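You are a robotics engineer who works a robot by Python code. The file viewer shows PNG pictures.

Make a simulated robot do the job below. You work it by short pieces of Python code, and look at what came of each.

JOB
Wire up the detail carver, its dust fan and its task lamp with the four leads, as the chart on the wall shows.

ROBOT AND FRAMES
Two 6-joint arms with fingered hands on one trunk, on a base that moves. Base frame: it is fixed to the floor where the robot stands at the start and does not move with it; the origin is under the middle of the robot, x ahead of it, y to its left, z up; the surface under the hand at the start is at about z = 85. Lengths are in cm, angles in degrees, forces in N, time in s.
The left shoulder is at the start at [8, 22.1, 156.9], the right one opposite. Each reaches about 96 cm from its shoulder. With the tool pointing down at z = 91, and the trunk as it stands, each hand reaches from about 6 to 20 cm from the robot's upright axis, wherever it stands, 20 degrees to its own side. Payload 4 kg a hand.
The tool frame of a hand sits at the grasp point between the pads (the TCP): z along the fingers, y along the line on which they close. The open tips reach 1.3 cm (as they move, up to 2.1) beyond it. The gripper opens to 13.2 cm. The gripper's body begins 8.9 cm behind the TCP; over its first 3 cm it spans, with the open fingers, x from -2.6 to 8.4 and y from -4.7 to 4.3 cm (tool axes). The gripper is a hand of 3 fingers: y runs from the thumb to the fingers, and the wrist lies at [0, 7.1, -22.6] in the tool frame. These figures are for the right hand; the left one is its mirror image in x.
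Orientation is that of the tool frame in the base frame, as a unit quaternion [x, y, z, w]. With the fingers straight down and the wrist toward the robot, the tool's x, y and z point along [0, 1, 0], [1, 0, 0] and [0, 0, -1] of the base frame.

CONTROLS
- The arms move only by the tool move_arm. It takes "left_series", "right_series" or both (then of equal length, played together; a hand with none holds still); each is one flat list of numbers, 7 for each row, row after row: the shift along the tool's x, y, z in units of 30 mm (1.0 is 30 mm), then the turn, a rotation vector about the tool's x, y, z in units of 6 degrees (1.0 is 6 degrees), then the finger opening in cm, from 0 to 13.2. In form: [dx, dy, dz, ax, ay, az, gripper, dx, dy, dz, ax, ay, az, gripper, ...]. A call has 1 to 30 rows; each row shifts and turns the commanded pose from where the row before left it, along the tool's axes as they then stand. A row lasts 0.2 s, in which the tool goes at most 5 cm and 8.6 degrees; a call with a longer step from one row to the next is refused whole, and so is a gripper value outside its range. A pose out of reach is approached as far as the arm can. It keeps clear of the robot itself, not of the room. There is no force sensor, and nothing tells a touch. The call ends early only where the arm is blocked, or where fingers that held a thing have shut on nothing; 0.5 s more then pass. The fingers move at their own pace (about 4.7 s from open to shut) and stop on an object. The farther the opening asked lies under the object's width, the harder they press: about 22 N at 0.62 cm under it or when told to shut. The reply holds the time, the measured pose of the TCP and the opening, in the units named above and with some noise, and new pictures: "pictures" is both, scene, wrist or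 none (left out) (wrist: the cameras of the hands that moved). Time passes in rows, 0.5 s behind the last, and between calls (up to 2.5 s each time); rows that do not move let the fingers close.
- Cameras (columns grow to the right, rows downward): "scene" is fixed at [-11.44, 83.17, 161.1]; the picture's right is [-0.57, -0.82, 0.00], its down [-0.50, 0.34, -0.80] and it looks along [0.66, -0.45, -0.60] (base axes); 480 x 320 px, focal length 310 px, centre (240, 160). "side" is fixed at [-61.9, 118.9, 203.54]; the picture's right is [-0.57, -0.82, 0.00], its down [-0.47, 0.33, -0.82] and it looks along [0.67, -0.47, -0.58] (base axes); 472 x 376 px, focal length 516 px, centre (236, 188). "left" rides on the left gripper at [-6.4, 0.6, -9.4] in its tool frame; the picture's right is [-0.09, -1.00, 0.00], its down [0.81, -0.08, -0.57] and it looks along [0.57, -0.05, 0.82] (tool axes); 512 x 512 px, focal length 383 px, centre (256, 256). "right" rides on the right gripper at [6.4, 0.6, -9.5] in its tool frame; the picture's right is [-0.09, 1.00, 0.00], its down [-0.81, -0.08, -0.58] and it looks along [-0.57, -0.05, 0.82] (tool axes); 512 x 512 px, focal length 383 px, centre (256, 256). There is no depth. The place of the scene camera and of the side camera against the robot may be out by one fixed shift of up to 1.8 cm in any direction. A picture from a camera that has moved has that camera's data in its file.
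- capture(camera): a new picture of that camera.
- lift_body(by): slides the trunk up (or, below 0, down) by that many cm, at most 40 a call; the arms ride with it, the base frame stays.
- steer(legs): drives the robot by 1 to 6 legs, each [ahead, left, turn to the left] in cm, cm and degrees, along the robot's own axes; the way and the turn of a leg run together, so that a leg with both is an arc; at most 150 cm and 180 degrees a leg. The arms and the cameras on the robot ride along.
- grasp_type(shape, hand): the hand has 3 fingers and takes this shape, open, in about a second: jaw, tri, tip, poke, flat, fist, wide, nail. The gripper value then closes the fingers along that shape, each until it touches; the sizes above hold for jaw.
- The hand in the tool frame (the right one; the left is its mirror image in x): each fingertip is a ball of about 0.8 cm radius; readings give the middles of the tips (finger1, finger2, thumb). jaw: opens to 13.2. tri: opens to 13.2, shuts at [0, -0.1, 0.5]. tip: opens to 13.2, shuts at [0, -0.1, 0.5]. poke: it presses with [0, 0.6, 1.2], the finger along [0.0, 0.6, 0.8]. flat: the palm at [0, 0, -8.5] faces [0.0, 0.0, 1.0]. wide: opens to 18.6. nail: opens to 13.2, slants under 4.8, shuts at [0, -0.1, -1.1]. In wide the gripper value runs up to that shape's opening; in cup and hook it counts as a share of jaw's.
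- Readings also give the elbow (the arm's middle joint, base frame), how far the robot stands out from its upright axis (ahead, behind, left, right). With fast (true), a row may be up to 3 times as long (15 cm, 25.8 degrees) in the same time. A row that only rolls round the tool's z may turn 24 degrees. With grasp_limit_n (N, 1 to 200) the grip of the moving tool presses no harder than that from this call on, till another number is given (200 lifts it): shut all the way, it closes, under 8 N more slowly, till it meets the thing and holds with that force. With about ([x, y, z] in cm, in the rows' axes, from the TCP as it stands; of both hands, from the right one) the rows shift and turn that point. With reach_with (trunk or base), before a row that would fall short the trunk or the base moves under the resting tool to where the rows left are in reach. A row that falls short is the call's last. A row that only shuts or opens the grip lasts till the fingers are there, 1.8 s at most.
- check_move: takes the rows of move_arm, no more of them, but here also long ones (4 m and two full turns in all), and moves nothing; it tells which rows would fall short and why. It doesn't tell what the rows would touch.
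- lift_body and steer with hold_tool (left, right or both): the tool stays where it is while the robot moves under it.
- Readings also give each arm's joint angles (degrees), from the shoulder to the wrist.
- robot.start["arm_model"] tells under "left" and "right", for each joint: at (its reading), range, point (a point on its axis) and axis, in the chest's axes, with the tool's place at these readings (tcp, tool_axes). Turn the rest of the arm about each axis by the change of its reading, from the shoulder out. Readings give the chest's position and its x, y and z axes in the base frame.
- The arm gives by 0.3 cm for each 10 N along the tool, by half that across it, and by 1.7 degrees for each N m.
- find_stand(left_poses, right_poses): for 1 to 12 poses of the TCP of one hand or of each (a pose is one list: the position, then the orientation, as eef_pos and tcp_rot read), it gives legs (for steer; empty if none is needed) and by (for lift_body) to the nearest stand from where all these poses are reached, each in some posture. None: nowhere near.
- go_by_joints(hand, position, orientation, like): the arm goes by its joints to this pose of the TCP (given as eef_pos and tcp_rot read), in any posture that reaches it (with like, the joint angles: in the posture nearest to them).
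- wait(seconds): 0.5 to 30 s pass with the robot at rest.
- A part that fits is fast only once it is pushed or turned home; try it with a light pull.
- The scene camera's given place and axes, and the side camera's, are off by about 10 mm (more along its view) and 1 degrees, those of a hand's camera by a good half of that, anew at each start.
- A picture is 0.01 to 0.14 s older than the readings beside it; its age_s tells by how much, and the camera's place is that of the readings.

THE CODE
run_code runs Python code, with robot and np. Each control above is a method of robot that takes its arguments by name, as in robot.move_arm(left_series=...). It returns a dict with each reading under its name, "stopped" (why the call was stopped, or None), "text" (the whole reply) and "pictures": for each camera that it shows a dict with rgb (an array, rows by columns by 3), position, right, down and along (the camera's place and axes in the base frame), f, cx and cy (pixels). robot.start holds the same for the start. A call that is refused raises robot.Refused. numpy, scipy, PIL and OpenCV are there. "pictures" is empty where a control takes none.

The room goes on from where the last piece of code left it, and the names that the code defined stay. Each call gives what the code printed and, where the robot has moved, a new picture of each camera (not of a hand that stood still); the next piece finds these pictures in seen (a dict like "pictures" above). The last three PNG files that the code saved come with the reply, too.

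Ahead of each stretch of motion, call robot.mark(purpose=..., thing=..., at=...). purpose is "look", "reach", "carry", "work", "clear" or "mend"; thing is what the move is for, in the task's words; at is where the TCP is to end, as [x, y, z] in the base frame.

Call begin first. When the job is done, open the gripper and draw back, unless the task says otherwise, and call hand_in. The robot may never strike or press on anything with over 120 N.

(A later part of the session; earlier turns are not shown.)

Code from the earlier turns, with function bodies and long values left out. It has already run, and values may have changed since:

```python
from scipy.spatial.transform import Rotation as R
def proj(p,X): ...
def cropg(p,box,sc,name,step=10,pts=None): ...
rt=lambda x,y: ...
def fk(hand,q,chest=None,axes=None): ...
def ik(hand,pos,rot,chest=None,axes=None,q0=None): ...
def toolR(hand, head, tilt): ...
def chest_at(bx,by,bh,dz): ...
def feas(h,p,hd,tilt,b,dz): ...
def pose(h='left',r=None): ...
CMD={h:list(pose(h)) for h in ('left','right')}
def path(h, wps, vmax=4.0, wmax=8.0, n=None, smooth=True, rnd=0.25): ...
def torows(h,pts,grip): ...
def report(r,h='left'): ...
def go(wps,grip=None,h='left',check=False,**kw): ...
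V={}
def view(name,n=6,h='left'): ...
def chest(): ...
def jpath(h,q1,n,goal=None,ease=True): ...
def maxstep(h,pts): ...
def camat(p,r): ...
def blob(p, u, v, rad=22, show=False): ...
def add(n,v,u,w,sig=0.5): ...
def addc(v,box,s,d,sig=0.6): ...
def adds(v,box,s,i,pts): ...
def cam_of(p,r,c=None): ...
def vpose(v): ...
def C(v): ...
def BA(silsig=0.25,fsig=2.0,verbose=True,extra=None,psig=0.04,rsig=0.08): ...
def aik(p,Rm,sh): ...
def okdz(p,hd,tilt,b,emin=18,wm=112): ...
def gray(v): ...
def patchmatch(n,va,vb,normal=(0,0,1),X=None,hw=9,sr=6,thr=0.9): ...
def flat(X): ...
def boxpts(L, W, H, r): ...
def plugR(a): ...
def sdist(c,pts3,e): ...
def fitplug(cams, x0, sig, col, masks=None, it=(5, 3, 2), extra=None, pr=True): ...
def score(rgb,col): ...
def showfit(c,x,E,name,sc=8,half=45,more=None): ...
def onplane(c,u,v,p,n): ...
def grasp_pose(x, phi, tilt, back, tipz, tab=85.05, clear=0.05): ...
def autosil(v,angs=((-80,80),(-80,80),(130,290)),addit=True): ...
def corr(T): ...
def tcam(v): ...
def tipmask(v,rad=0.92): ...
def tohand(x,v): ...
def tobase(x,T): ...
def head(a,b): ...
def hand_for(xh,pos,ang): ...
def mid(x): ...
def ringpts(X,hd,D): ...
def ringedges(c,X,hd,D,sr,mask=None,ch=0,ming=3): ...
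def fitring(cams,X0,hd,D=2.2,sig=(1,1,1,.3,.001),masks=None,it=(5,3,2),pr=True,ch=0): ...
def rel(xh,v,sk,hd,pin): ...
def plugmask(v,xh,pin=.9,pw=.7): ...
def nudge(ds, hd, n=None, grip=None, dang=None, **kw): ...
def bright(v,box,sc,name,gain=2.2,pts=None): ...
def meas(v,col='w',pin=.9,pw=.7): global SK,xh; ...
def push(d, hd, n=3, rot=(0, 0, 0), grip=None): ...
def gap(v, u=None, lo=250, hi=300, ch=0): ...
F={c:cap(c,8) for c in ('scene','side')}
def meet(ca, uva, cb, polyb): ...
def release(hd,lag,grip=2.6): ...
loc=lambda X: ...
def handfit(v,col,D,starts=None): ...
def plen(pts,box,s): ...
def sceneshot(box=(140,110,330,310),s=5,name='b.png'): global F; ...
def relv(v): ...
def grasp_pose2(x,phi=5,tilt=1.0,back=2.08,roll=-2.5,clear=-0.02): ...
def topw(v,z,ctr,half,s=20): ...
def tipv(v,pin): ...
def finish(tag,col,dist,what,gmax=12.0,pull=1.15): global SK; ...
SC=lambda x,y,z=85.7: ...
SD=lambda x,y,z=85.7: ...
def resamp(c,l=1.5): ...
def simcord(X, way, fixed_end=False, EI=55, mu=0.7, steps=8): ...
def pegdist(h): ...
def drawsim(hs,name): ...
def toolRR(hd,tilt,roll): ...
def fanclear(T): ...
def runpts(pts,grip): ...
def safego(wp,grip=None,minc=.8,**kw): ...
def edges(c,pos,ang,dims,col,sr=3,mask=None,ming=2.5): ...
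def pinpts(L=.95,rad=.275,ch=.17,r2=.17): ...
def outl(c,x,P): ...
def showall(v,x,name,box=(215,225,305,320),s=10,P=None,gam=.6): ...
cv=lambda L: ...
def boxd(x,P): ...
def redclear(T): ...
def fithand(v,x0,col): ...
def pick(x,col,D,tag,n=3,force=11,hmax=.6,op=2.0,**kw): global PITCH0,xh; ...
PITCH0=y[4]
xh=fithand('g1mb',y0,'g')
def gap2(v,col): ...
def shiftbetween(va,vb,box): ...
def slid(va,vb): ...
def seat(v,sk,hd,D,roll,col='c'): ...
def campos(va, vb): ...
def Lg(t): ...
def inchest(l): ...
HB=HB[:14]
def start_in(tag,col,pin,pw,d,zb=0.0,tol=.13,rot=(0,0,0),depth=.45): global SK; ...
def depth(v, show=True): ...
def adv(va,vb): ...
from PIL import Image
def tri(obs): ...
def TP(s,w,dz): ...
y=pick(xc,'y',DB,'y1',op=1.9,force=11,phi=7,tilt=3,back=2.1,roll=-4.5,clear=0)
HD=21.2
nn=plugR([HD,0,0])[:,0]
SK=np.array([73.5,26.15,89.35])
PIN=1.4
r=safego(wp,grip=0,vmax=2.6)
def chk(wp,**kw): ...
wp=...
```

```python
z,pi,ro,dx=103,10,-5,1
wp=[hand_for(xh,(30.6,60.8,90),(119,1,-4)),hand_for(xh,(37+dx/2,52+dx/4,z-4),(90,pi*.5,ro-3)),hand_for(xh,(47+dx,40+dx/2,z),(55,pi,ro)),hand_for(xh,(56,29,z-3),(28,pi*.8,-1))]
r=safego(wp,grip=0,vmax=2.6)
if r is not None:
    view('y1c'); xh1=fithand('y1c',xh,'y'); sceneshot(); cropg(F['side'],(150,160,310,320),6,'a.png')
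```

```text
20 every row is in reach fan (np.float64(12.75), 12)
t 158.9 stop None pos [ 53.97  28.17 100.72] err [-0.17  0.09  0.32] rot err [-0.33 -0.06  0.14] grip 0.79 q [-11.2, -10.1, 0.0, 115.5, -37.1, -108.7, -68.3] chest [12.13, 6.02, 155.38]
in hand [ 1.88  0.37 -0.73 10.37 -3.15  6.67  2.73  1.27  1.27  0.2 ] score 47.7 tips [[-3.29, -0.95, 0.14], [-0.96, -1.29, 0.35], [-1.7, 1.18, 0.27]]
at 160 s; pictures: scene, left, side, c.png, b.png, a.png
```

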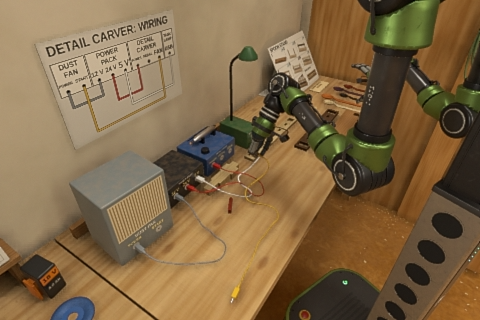

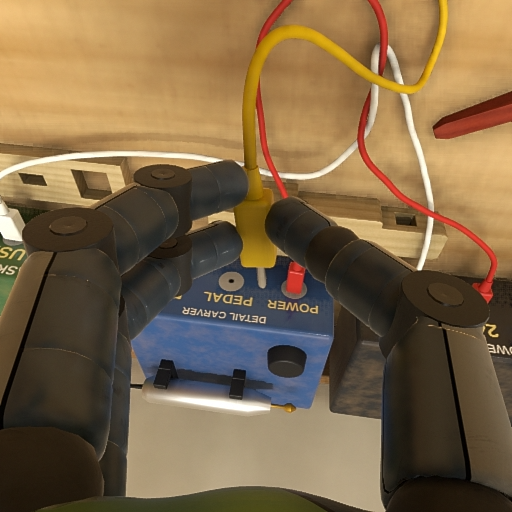

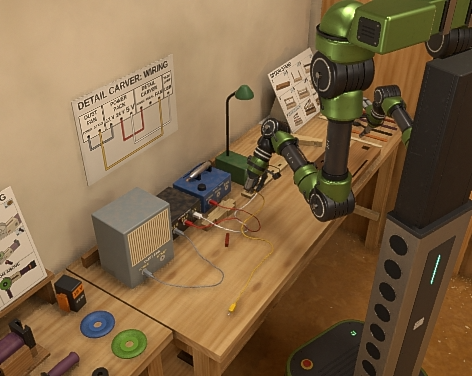

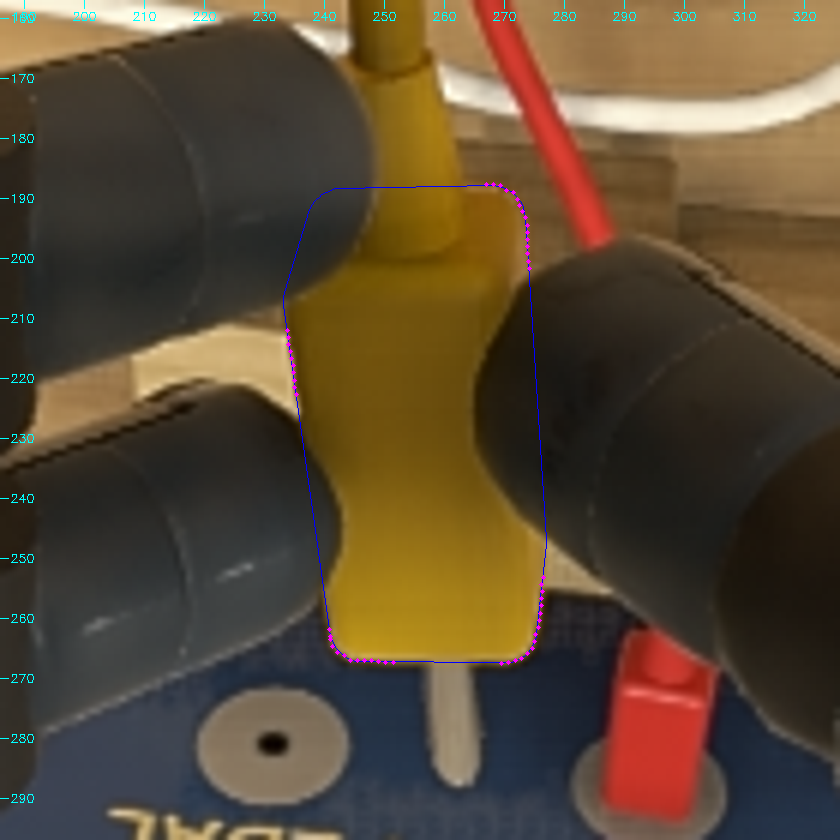

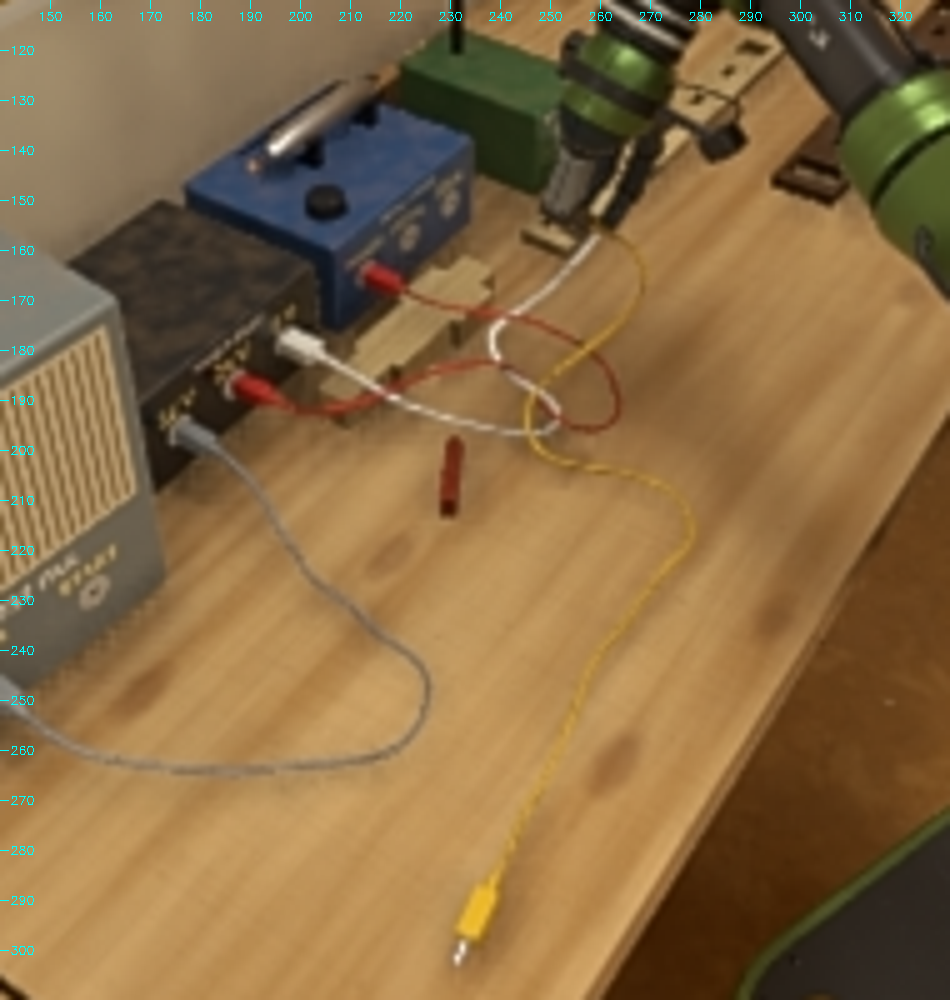

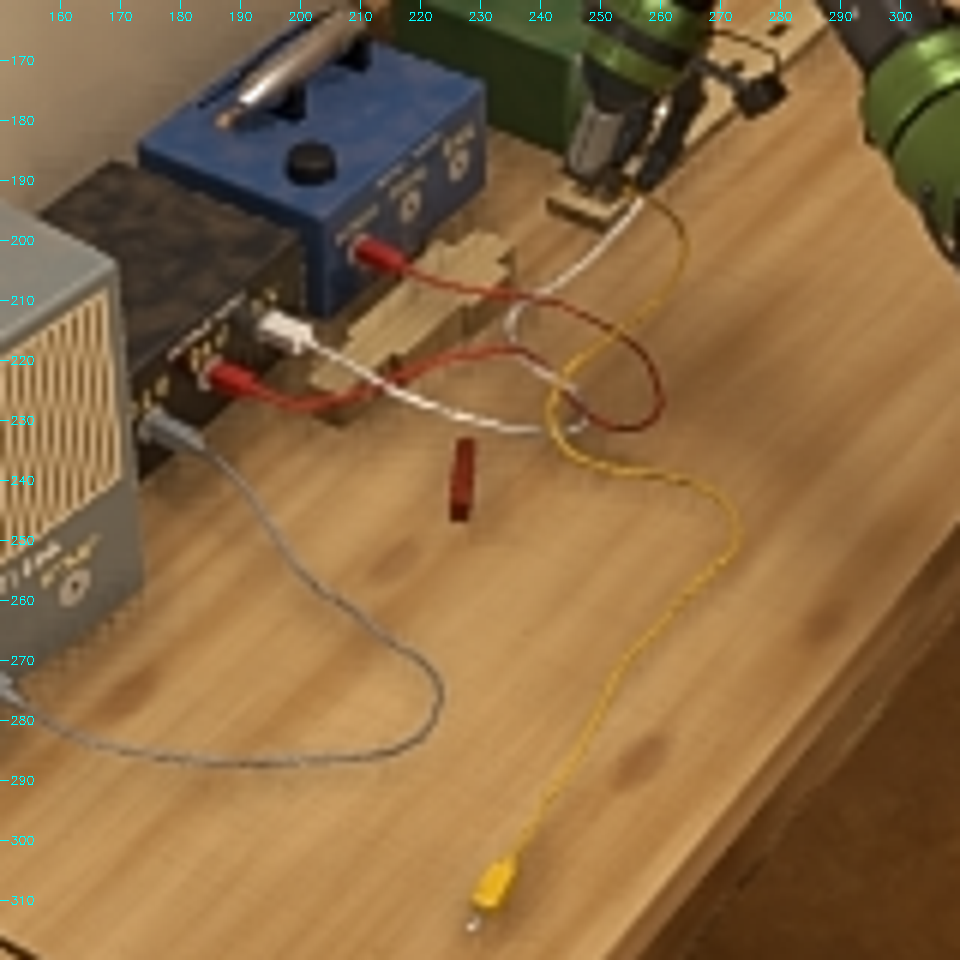

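```python
xh=xh1.copy(); xh[4]=PITCH0
wp=[hand_for(xh,SK-nn*8+[0,0,4],(HD+1,3,1)),hand_for(xh,SK-nn*3.6+[0,0,.6],(HD,0,2)),hand_for(xh,SK-nn*(PIN+.9),(HD,0,2))]
for T in path('left',wp,vmax=2.4):
    w=T[0]+T[1]@[0,7.1,-22.6]; print(T[0],w,np.linalg.norm(w-[78.6,14,122.4]).round(1))
r=safego(wp,grip=0,vmax=2.4)
if r is not None:
    SK=meas('y1d','c',PIN,.3); sceneshot()
```

```text
[54.99 27.61 99.85] [ 51.64  21.67 122.53] 28.0
[56.7  26.67 98.74] [ 53.64  20.76 121.48] 25.9
[58.4  25.73 97.63] [ 55.64  19.85 120.41] 23.8
[60.11 24.79 96.52] [ 57.65  18.93 119.35] 21.7
[61.81 23.85 95.42] [ 59.65  18.01 118.27] 19.8
[63.52 22.91 94.31] [ 61.65  17.09 117.19] 18.0
[65.2  22.93 93.06] [ 63.74  17.14 115.98] 16.5
[66.88 23.59 91.72] [ 65.89  17.84 114.68] 15.4
[68.59 24.27 90.45] [ 68.01  18.54 113.43] 14.6
[69.53 24.63 89.97] [ 68.95  18.9  112.95] 14.4
10 every row is in reach fan (np.float64(27.03), 5)
t 162.6 stop None pos [69.48 24.54 90.2 ] err [-0.05 -0.09  0.23] rot err [-0.55 -0.11  0.16] grip 0.78 q [-10.7, 19.9, 0.0, 62.6, -34.2, -92.9, -65.6] chest [12.11, 6.03, 155.33]
[ 1.9   0.39 -0.76 10.61 -2.68  7.48  2.73  1.27  1.27  0.2 ] +- [0.05 0.01 0.06 0.34 1.37 1.2  0.01 0.01 0.01 0.  ] med 0.18 [53]
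ring [73.455, 26.152, 89.409, 21.211, 2.2] +- [0.03 0.01 0.03 0.23 0.  ] med 0.09 [63]
tip in socket axes (in,left,up) [-0.91 -0.07  0.16] face [-2.31 -0.08  0.14] angles [0.46 0.58 2.24]
at 165 s; pictures: scene, left, side, a.png, b.png
```

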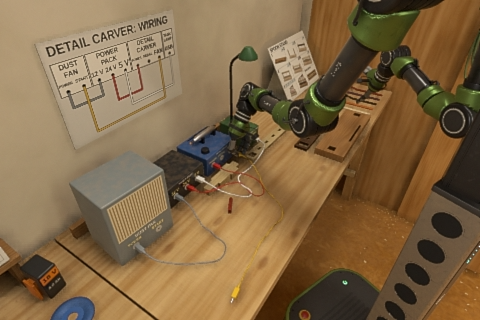

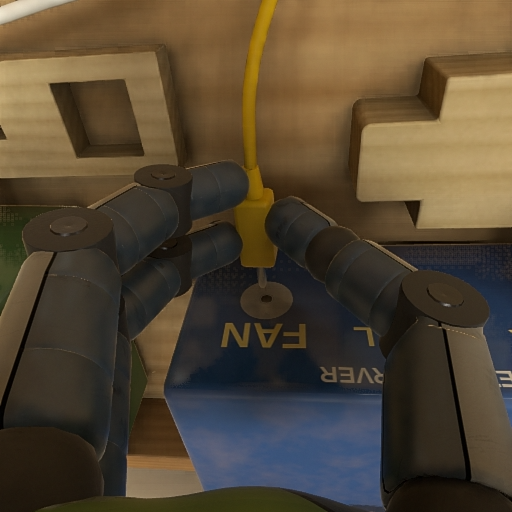

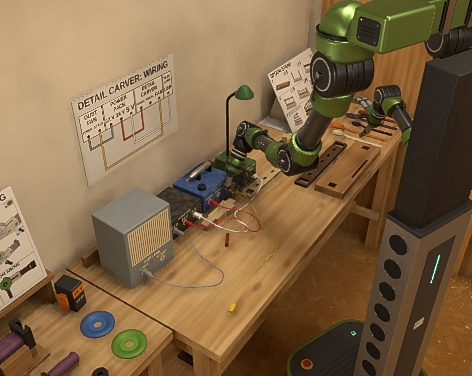

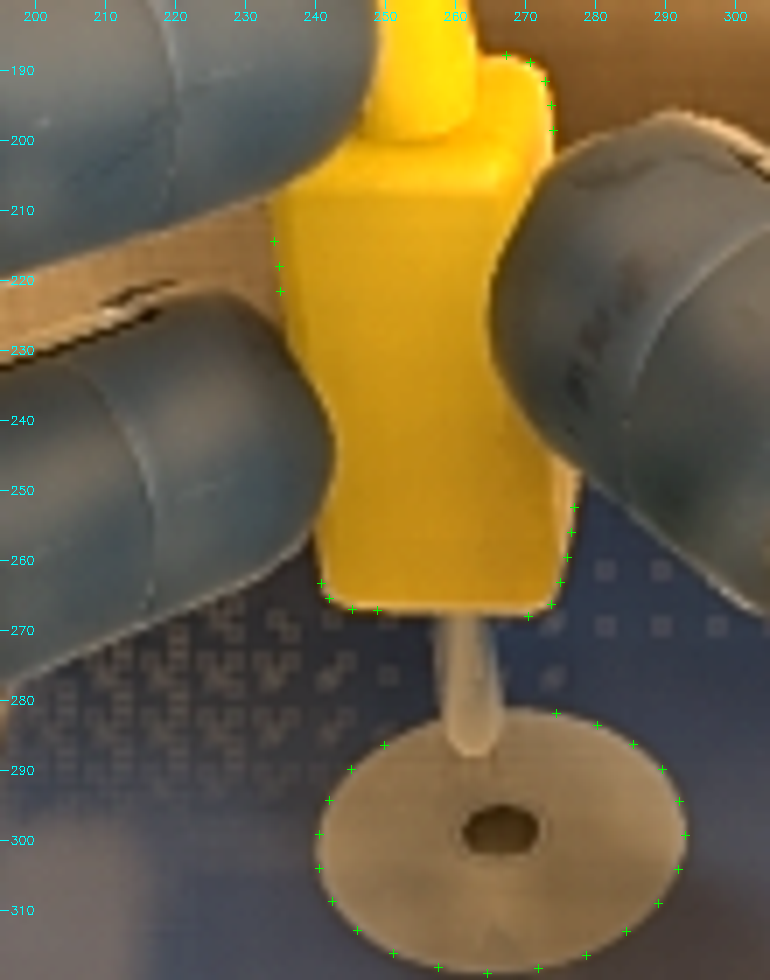

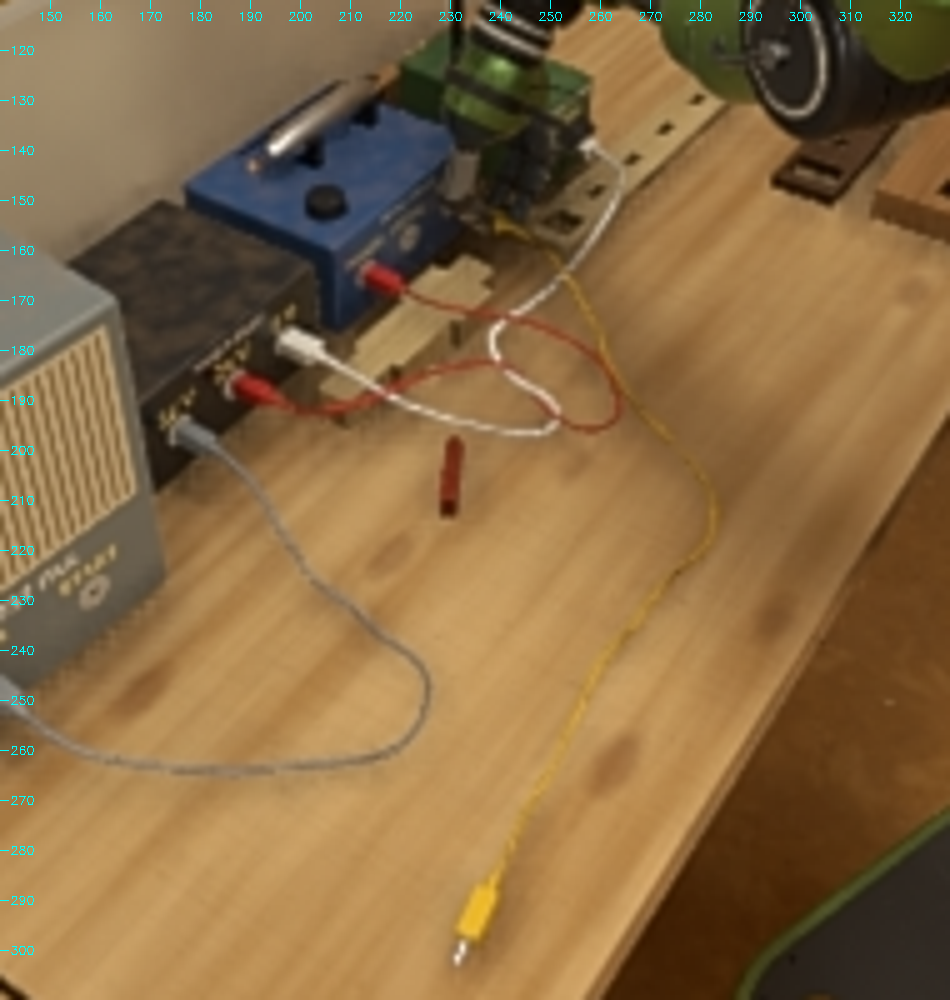

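```python
YP=lambda L=1.4:pinpts(L,.175,.15,.09)
showall('y1d',xh,'a.png',box=(230,245,300,325),s=12,P=YP())
ya,E=fitplug([tcam('y1a')],y,[.5,.5,.3,5,.1,.5,.01,.01,.01,.005],'c',masks=[tipmask('y1a')],it=(3,2))
showall('y1a',ya,'b.png',box=(230,245,300,325),s=12,P=YP())
print(tobase(ya,vpose('y1a')))
print(proj(C('y1d'),SK))
```

```text
[ 1.88  0.29 -0.81  7.22 -3.39  5.63  2.73  1.27  1.26  0.2 ] +- [0.04 0.01 0.06 0.18 0.1  0.37 0.01 0.01 0.01 0.  ] med 0.1 [140]
[ 29.75  62.24  85.8  121.75  -0.4    0.7    2.73   1.27   1.26   0.2 ]
[266.47 299.22]
at 165 s; pictures: a.png, b.png
```

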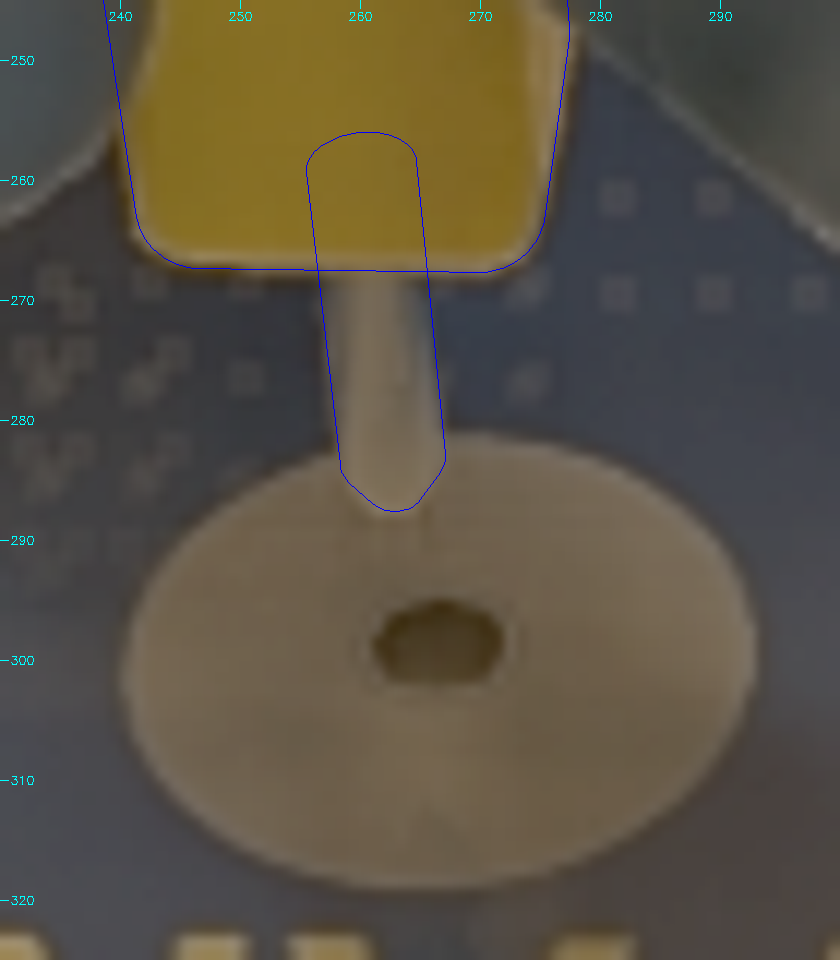

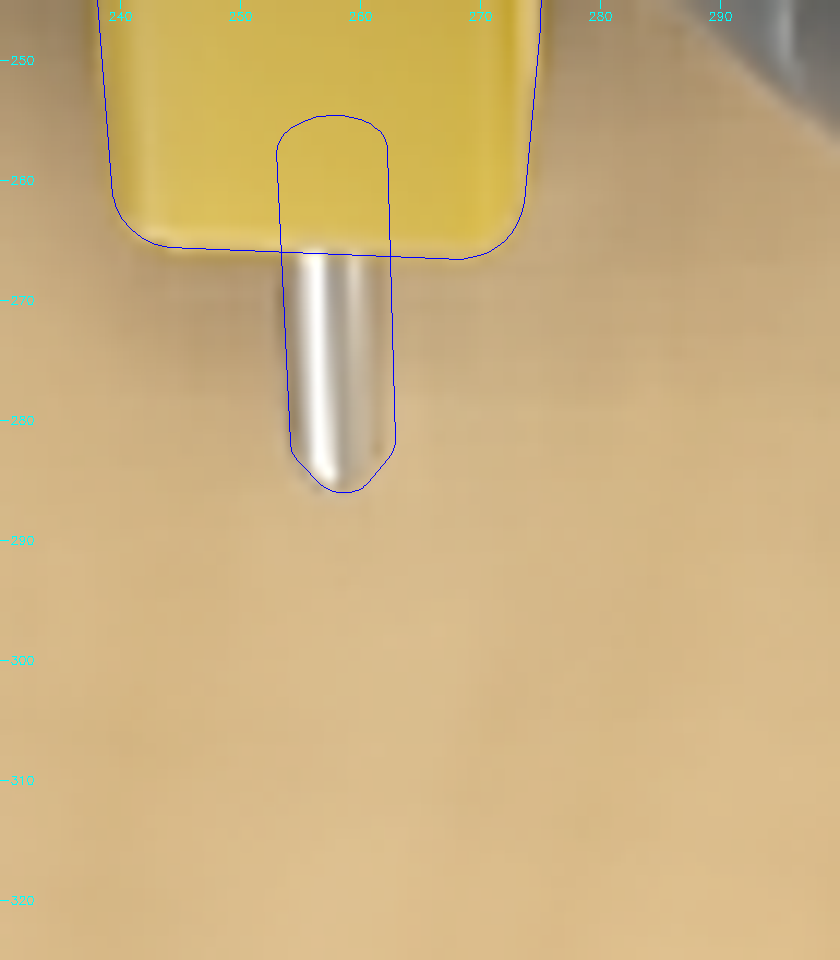

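```python
robot.mark(purpose='work',thing='push the yellow plug into the carver FAN socket',at=hand_for(xh,SK,(HD,0,2))[0].tolist())
start_in('y1','c',PIN,.3,np.array([-.91,-.06,.13]),tol=.09,depth=.45)
```

```text
t 166.3 stop None pos [70.15 24.8  89.78] err [ 0.07 -0.11 -0.06] rot err [-0.44  0.02  0.04] grip 0.78 q [-10.4, 21.1, 0.0, 60.5, -34.3, -92.0, -65.3] chest [12.16, 5.98, 155.39]
lag in socket axes [ 0.03 -0.13 -0.06]
[ 1.9   0.39 -0.77 10.7  -2.74  7.81  2.73  1.27  1.26  0.2 ] +- [0.05 0.01 0.06 0.33 1.36 1.2  0.01 0.01 0.01 0.  ] med 0.11 [54]
ring [73.593, 26.168, 89.182, 21.16, 2.2] +- [0.03 0.01 0.03 0.23 0.  ] med 0.09 [63]
tip in socket axes (in,left,up) [-0.33 -0.03 -0.05] face [-1.73 -0.05 -0.06] angles [0.43 0.43 2.71]
t 169.0 stop None pos [70.79 25.07 89.92] err [ 0.   -0.15  0.05] rot err [-0.44  0.02  0.04] grip 0.8 q [-9.9, 22.4, 0.0, 58.4, -34.3, -91.1, -65.3] chest [11.99, 5.94, 155.47]
[ 1.84  0.39 -0.64 11.46 -2.46  7.91  2.73  1.27  1.26  0.2 ] +- [0.05 0.01 0.06 0.33 1.39 1.27 0.01 0.01 0.01 0.  ] med 0.1 [54]
ring [73.659, 26.2, 89.337, 21.206, 2.2] +- [0.03 0.01 0.03 0.23 0.  ] med 0.1 [54]
tip in socket axes (in,left,up) [0.23 0.02 0.06] face [-1.17 -0.01  0.04] angles [1.22 0.65 2.77]
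at 169 s; pictures: scene, left, side, b.png, a.png
```

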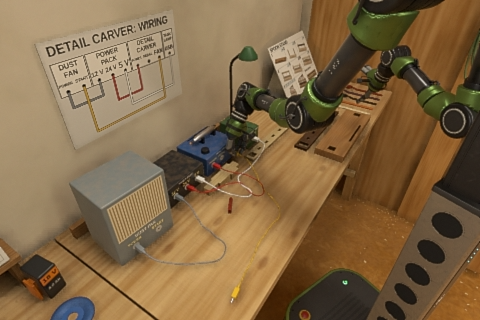

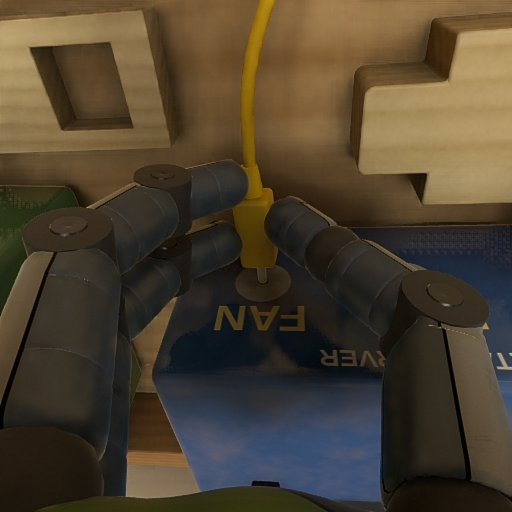

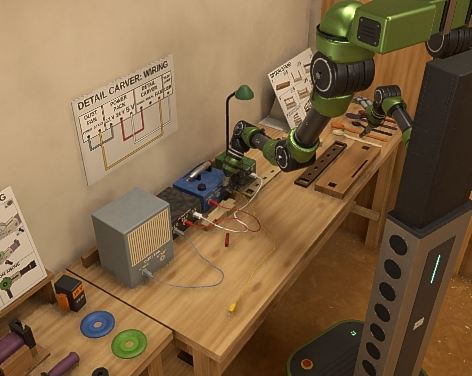

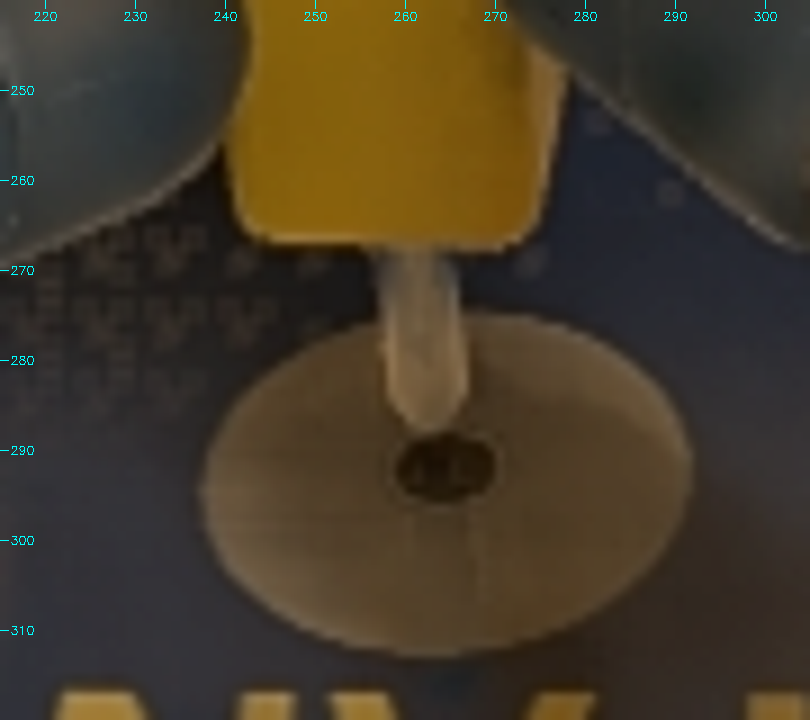

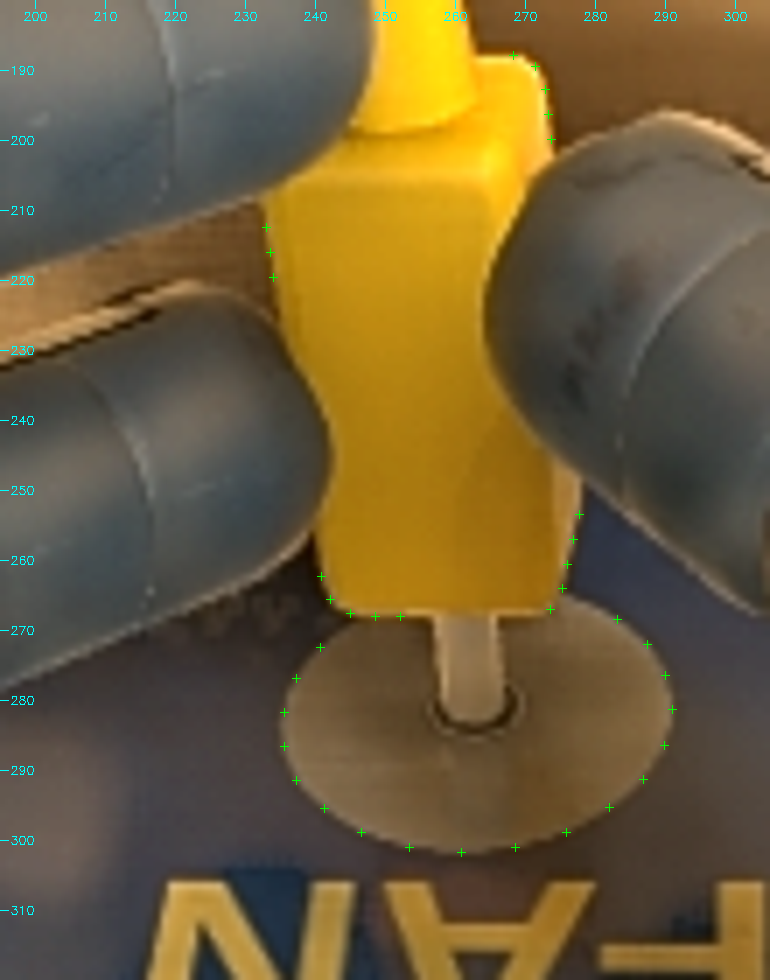

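```python
r=nudge([(d,0,0) for d in (.15,.4,.65,.9,1.15,1.4,1.65)],HD,grasp_limit_n=200)
SK=meas('y1g','c',PIN,.3); print('lag',plugR([HD,0,0]).T@(pose()[0]-CMD['left'][0])); depth('y1g')
```

```text
t 170.9 stop None pos [71.25 25.45 89.94] err [-1.07 -0.37  0.07] rot err [-0.28  0.83 -0.2 ] grip 0.89 q [-9.4, 24.8, 0.0, 54.4, -34.5, -90.2, -65.6] chest [11.76, 5.64, 155.38]
[ 1.76  0.32 -0.61 11.32 -3.05 12.36  2.73  1.27  1.26  0.2 ] +- [0.05 0.01 0.06 0.39 1.42 1.46 0.01 0.01 0.01 0.  ] med 0.13 [52]
ring [73.557, 26.283, 89.351, 21.219, 2.2] +- [0.05 0.01 0.05 0.27 0.  ] med 0.1 [35]
tip in socket axes (in,left,up) [0.76 0.03 0.05] face [-0.64  0.01  0.06] angles [ 0.78 -0.61  7.68]
lag [-1.13  0.05  0.07]
at 171 s; pictures: scene, left, side, a.png, b.png
```

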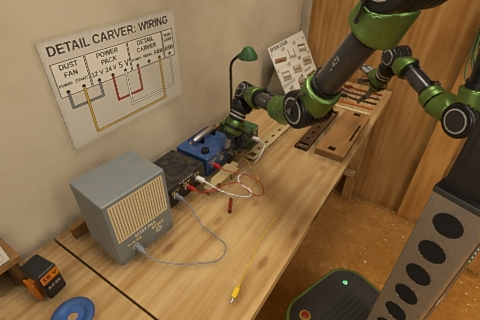

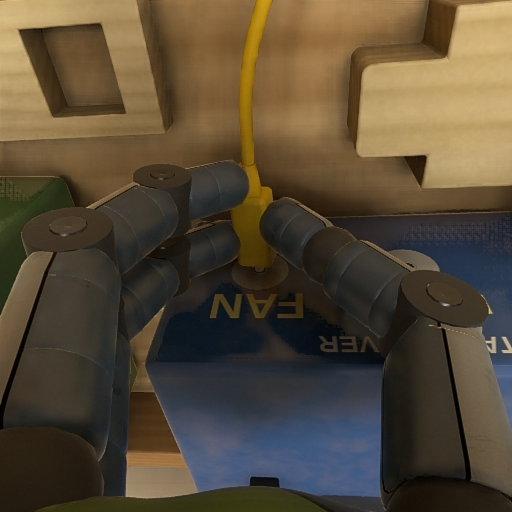

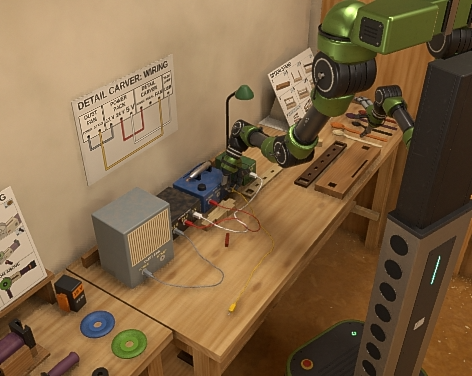

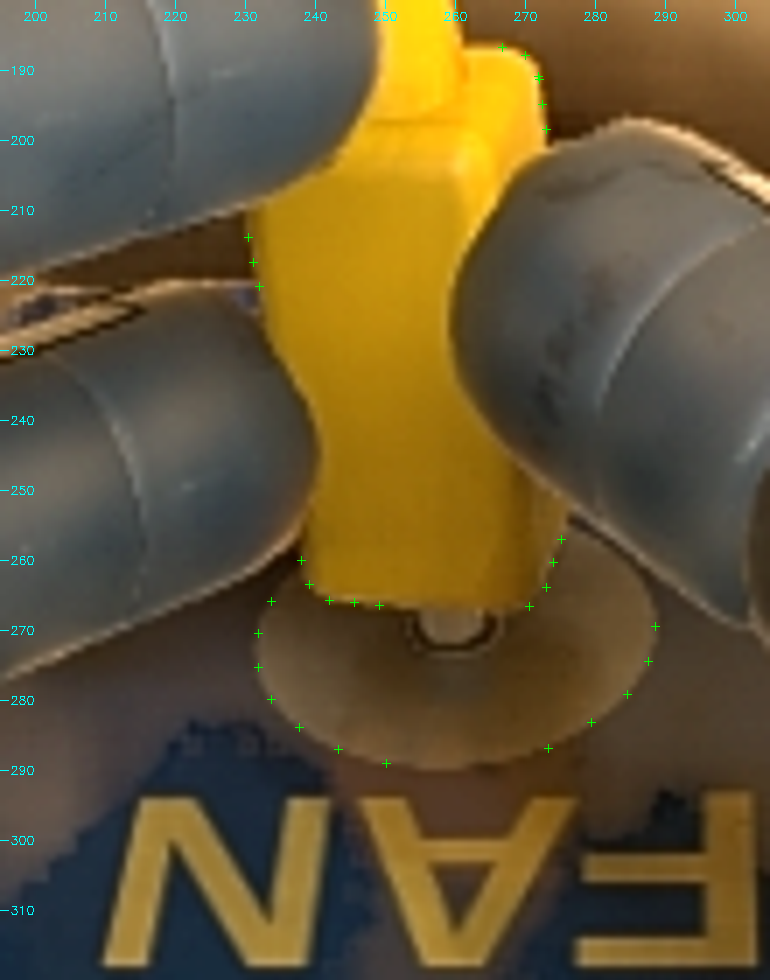

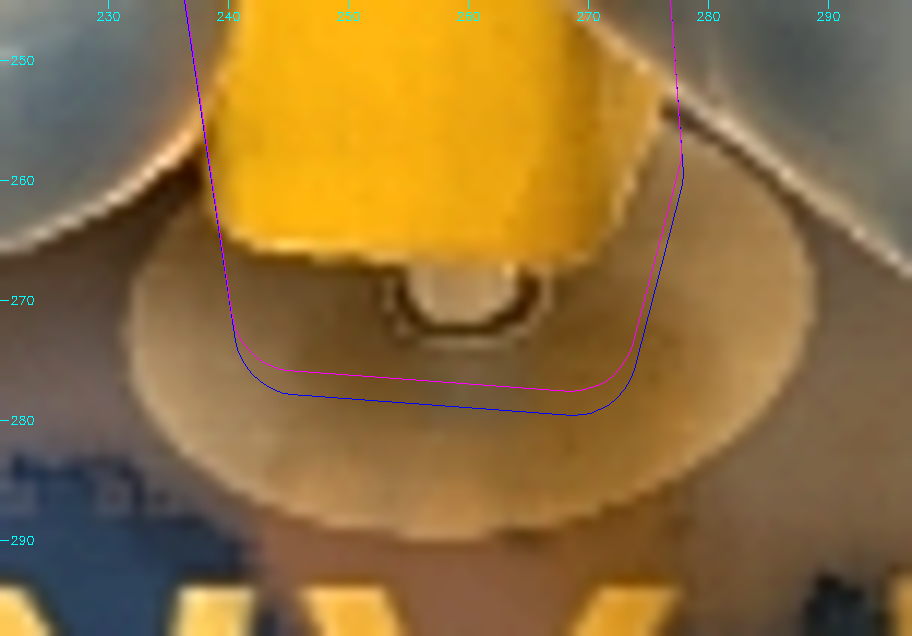

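```python
for k in ['r1f','r1g','r1h','r1i','r2f','r2g','g1p','g1q','g1r','g2f','g2g','g2h','g2h2','y1e','y1f','y1g']:
    v=V[k]; p,rr=v['tcp']; pc,rc=v['cmd']; print(k,(rc.T@(p-pc)).round(2),np.degrees(R.from_matrix(rc.T@rr).as_rotvec()).round(2),v['tips'].round(2).tolist())
sceneshot((190,30,310,180),7,'a.png'); cropg(F['side'],(190,70,310,220),7,'b.png')
Q=plugR([HD,0,0]); T=pose()
for i,(c,rad) in enumerate(HB): print(i,c,rad,(Q.T@(T[0]+T[1]@np.array(c)-SK)).round(2))
Image.fromarray((255*(V['y1g']['rgb']/255.)**.6).astype(np.uint8)).resize((1024,1024),Image.BICUBIC).save('c.png')
```

```text
r1f [-0.18  0.26  0.13] [-0.09 -0.51 -0.09] [[-1.22, 1.23, 0.52], [1.23, 1.28, 0.5], [0.0, -0.96, 0.19]]
r1g [-0.73  0.44  0.15] [-0.29 -0.9   0.34] [[-1.17, 1.24, 0.56], [1.23, 1.28, 0.5], [-0.02, -0.83, 0.17]]
r1h [-0.9   0.45  0.17] [-0.4  -0.9   0.11] [[-1.17, 1.24, 0.56], [1.23, 1.28, 0.5], [-0.02, -0.83, 0.17]]
r1i [0.22 0.24 0.21] [-0.13 -0.17 -0.07] [[-1.17, 1.24, 0.56], [1.23, 1.28, 0.5], [-0.02, -0.83, 0.17]]
r2f [-0.29  0.08  0.1 ] [ 0.03 -0.03  0.01] [[-1.16, 1.02, 0.45], [1.23, 1.12, 0.53], [0.0, -1.21, 0.24]]
r2g [-0.81  0.23  0.09] [ 0.1  -0.71 -0.02] [[-1.23, 1.09, 0.47], [1.23, 1.12, 0.53], [0.05, -1.16, 0.18]]
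g1p [-1.23  0.3   0.08] [-0.19 -1.2  -0.21] [[-1.2, 0.91, 0.54], [1.2, 1.07, 0.57], [-0.04, -1.14, 0.27]]
g1q [0.04 0.01 0.13] [-0.19 -0.05 -0.11] [[-1.2, 0.91, 0.54], [1.2, 1.07, 0.57], [-0.04, -1.14, 0.27]]
g1r [-0.07 -0.01  0.12] [-0.2   0.07 -0.11] [[-1.14, 2.0, 0.51], [1.24, 2.03, 0.54], [0.04, -2.13, 0.36]]
g2f [-0.16  0.08  0.1 ] [-0.27 -0.38 -0.14] [[-1.16, 1.04, 0.44], [1.17, 1.15, 0.58], [-0.04, -1.2, 0.28]]
g2g [-0.83 -0.    0.03] [-0.35 -0.95 -0.18] [[-1.16, 1.04, 0.44], [1.22, 1.19, 0.48], [-0.02, -1.11, 0.23]]
g2h [-0.96  0.19 -0.01] [-0.35 -0.95 -0.18] [[-1.16, 1.04, 0.44], [1.22, 1.19, 0.48], [-0.02, -1.11, 0.23]]
g2h2 [-1.08  0.21 -0.07] [-0.33 -1.18 -0.3 ] [[-1.16, 1.04, 0.44], [1.22, 1.19, 0.48], [-0.02, -1.11, 0.23]]
y1e [0.05 0.12 0.07] [-0.43 -0.1  -0.08] [[-1.18, 1.16, 0.53], [1.18, 1.1, 0.48], [0.02, -1.19, 0.24]]
y1f [-0.02  0.15 -0.04] [-0.43 -0.1  -0.08] [[-1.18, 1.16, 0.53], [1.18, 1.1, 0.48], [0.02, -1.19, 0.24]]
y1g [-1.12  0.16 -0.14] [-0.13 -0.88  0.13] [[-1.18, 1.16, 0.53], [1.15, 1.26, 0.55], [-0.05, -1.03, 0.22]]
0 (1.2, 2.2, 0.5) 0.85 [-1.65 -2.35  0.32]
1 (-1.2, 2.2, 0.5) 0.85 [-4.01 -1.93  0.18]
2 (0, -2.2, 0.4) 0.85 [-2.03  2.18  0.03]
3 (1.2, 4.5, -4.45) 1.15 [-2.29 -4.21  5.41]
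4 (-1.2, 4.5, -4.45) 1.15 [-4.64 -3.78  5.27]
5 (0, -4.95, -4.2) 1.05 [-1.73  5.25  4.42]
6 (1.3, 3, -8.5) 1.55 [-2.09 -2.43  9.34]
7 (0, -2, -10.4) 2.75 [-2.54  2.86 10.8 ]
8 (0, 1.7, -10.4) 2.75 [-3.21 -0.77 11.07]
9 (0, 0, -13.5) 3.05 [-3.04  1.15 14.03]
10 (0, 2.6, -17.2) 3.1 [-3.67 -1.1  17.9 ]
11 (0, 4.3, -19.3) 3.5 [-4.08 -2.6  20.12]
12 (0, 7.06, -22.56) 5.4 [-4.72 -5.04 23.56]
13 (-6.6, 0.6, -10.8) 2.3 [-9.52  1.52 11.01]
at 171 s; pictures: a.png, b.png, c.png
```

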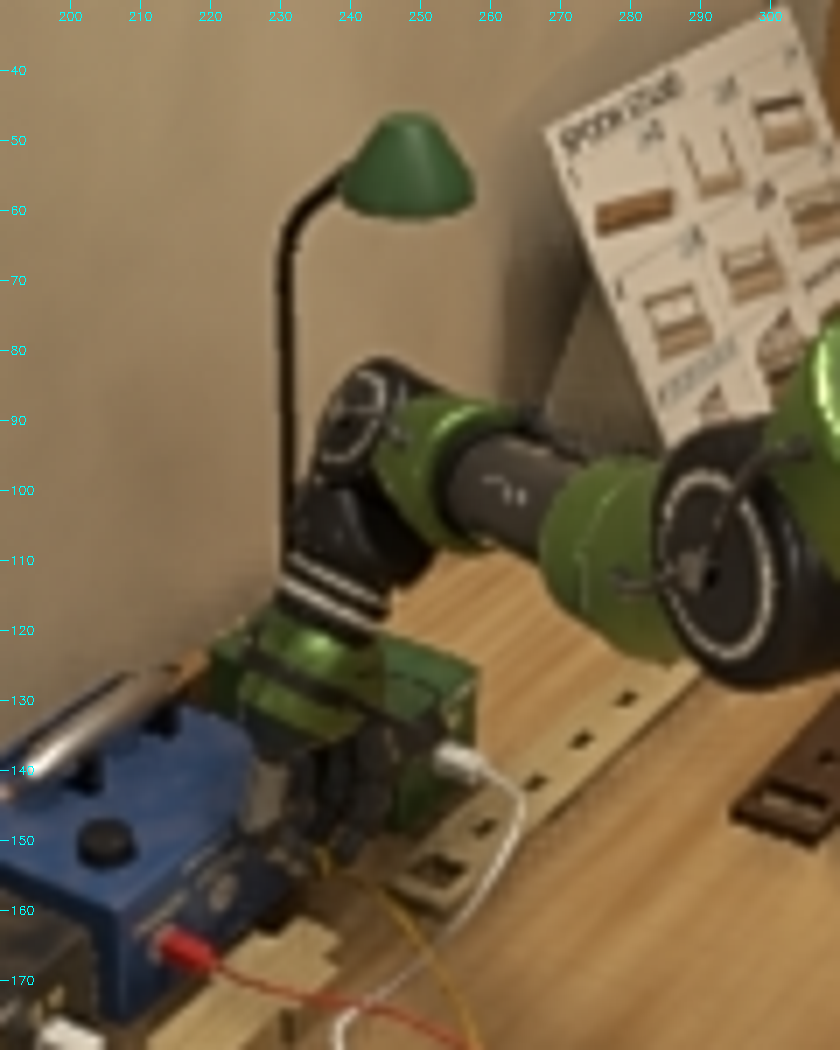

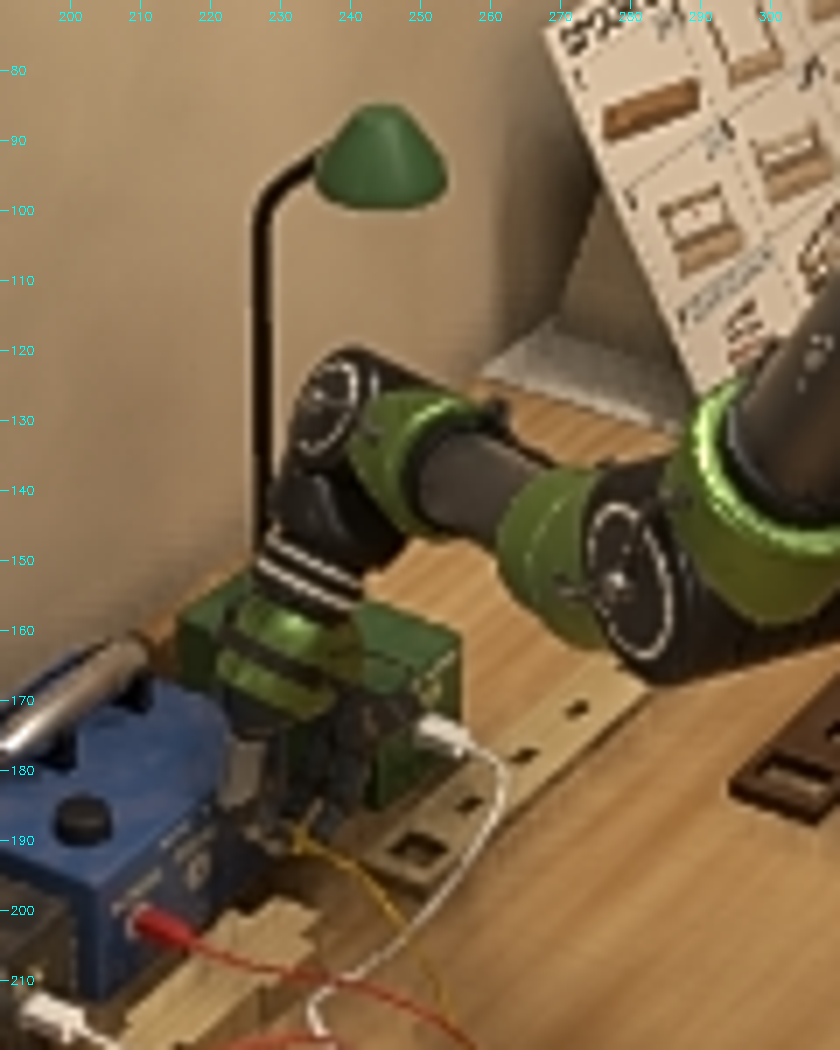

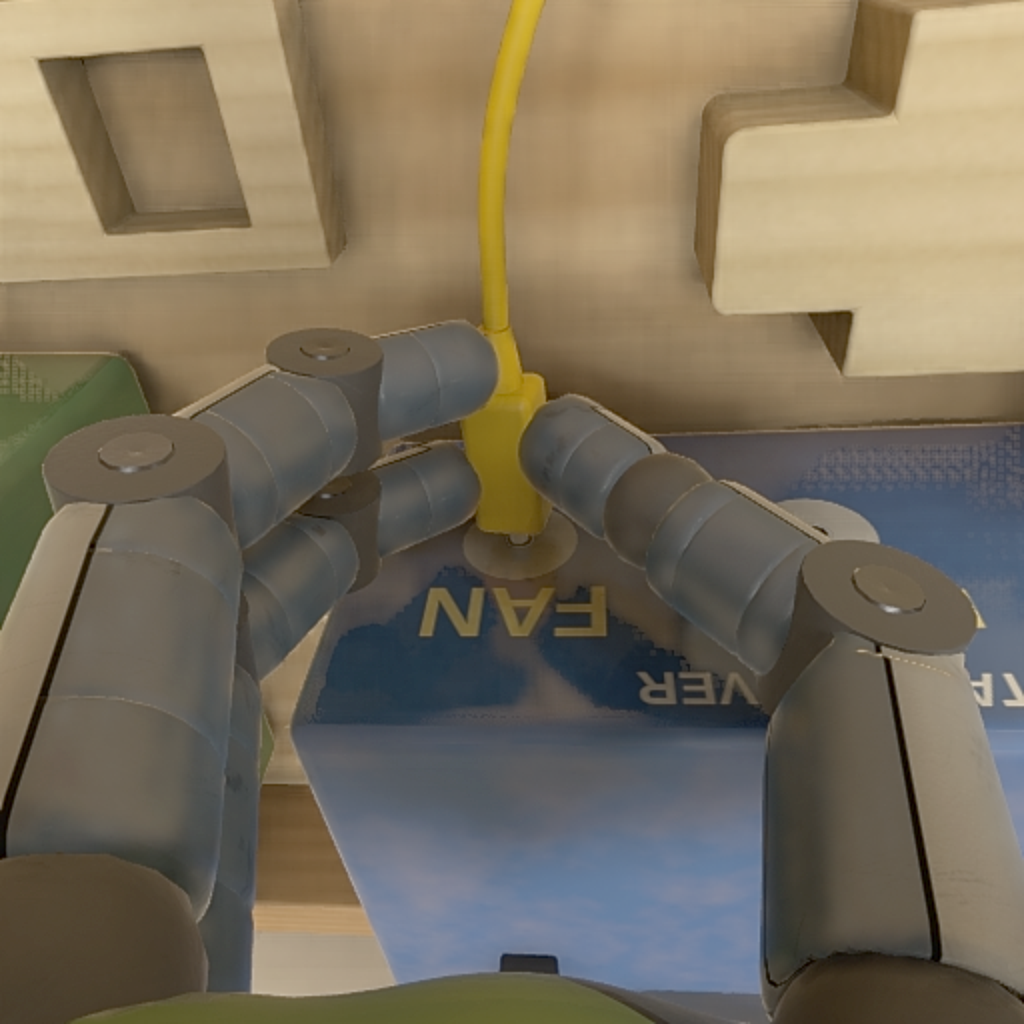

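```python
def multi(vs,box,s,name,gam=.7):
    ims=[]
    for v in vs:
        a=V[v]['rgb'].astype(float); a=a/np.percentile(a[box[1]:box[3],box[0]:box[2]],99.7)
        cropg((255*np.clip(a,0,1)**gam).astype(np.uint8),box,s,'/tmp/t.bmp'); ims.append(np.array(Image.open('/tmp/t.bmp')))
    Image.fromarray(np.hstack(ims)).save(name)
multi(['y1e','y1f','y1g'],(225,140,290,300),7,'a.png',1.0)
from scipy.ndimage import gaussian_filter1d
for v in ['y1b','y1d','y1e','y1f','y1g']:
    a=V[v]['rgb'].astype(float)[...,1]
    print(v,np.round(a[194:214,248:258].mean(1)).astype(int))
for v,sk,hd in [('g2h2',[50.55,73.35,89.25],15.9),('r1h',None,0),('r2g',None,0),('g1p',None,0)]:
    T=vpose(v); print(v,T[0],np.degrees(np.arctan2(T[1][1,0],T[1][0,0])),np.degrees(np.arcsin(T[1][2,0])))
T=vpose('y1g');print(T[0],np.degrees(np.arctan2(T[1][1,0],T[1][0,0])),np.degrees(np.arcsin(T[1][2,0])))
```

```text
y1b [ 92  91  91  90  90  90  78  61  70  78  82  86  92 100 103 105 106 106 108 108]
y1d [88 87 86 84 83 77 71 80 86 88 90 90 88 83 77 77 77 77 77 76]
y1e [88 86 85 85 83 76 69 78 84 86 89 90 87 82 76 75 75 76 74 74]
y1f [90 90 90 89 77 66 73 78 81 82 85 83 76 73 72 72 72 71 70 70]
y1g [88 86 83 75 81 84 83 82 80 80 76 73 70 70 69 68 69 68 68 68]
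g2h2 [48.64 72.77 89.98] 8.253688522721099 7.719358537788721
r1h [62.6  49.8  89.97] 12.004324670543866 0.8117703574132463
r2g [67.75 35.75 89.9 ] 12.673762026907822 0.9754906085531295
g1p [60.36 54.59 90.  ] 11.473959755778337 1.641932681216895
[71.25 25.45 89.94] 10.92297592359331 3.2946227945742685
at 171 s; pictures: a.png
```

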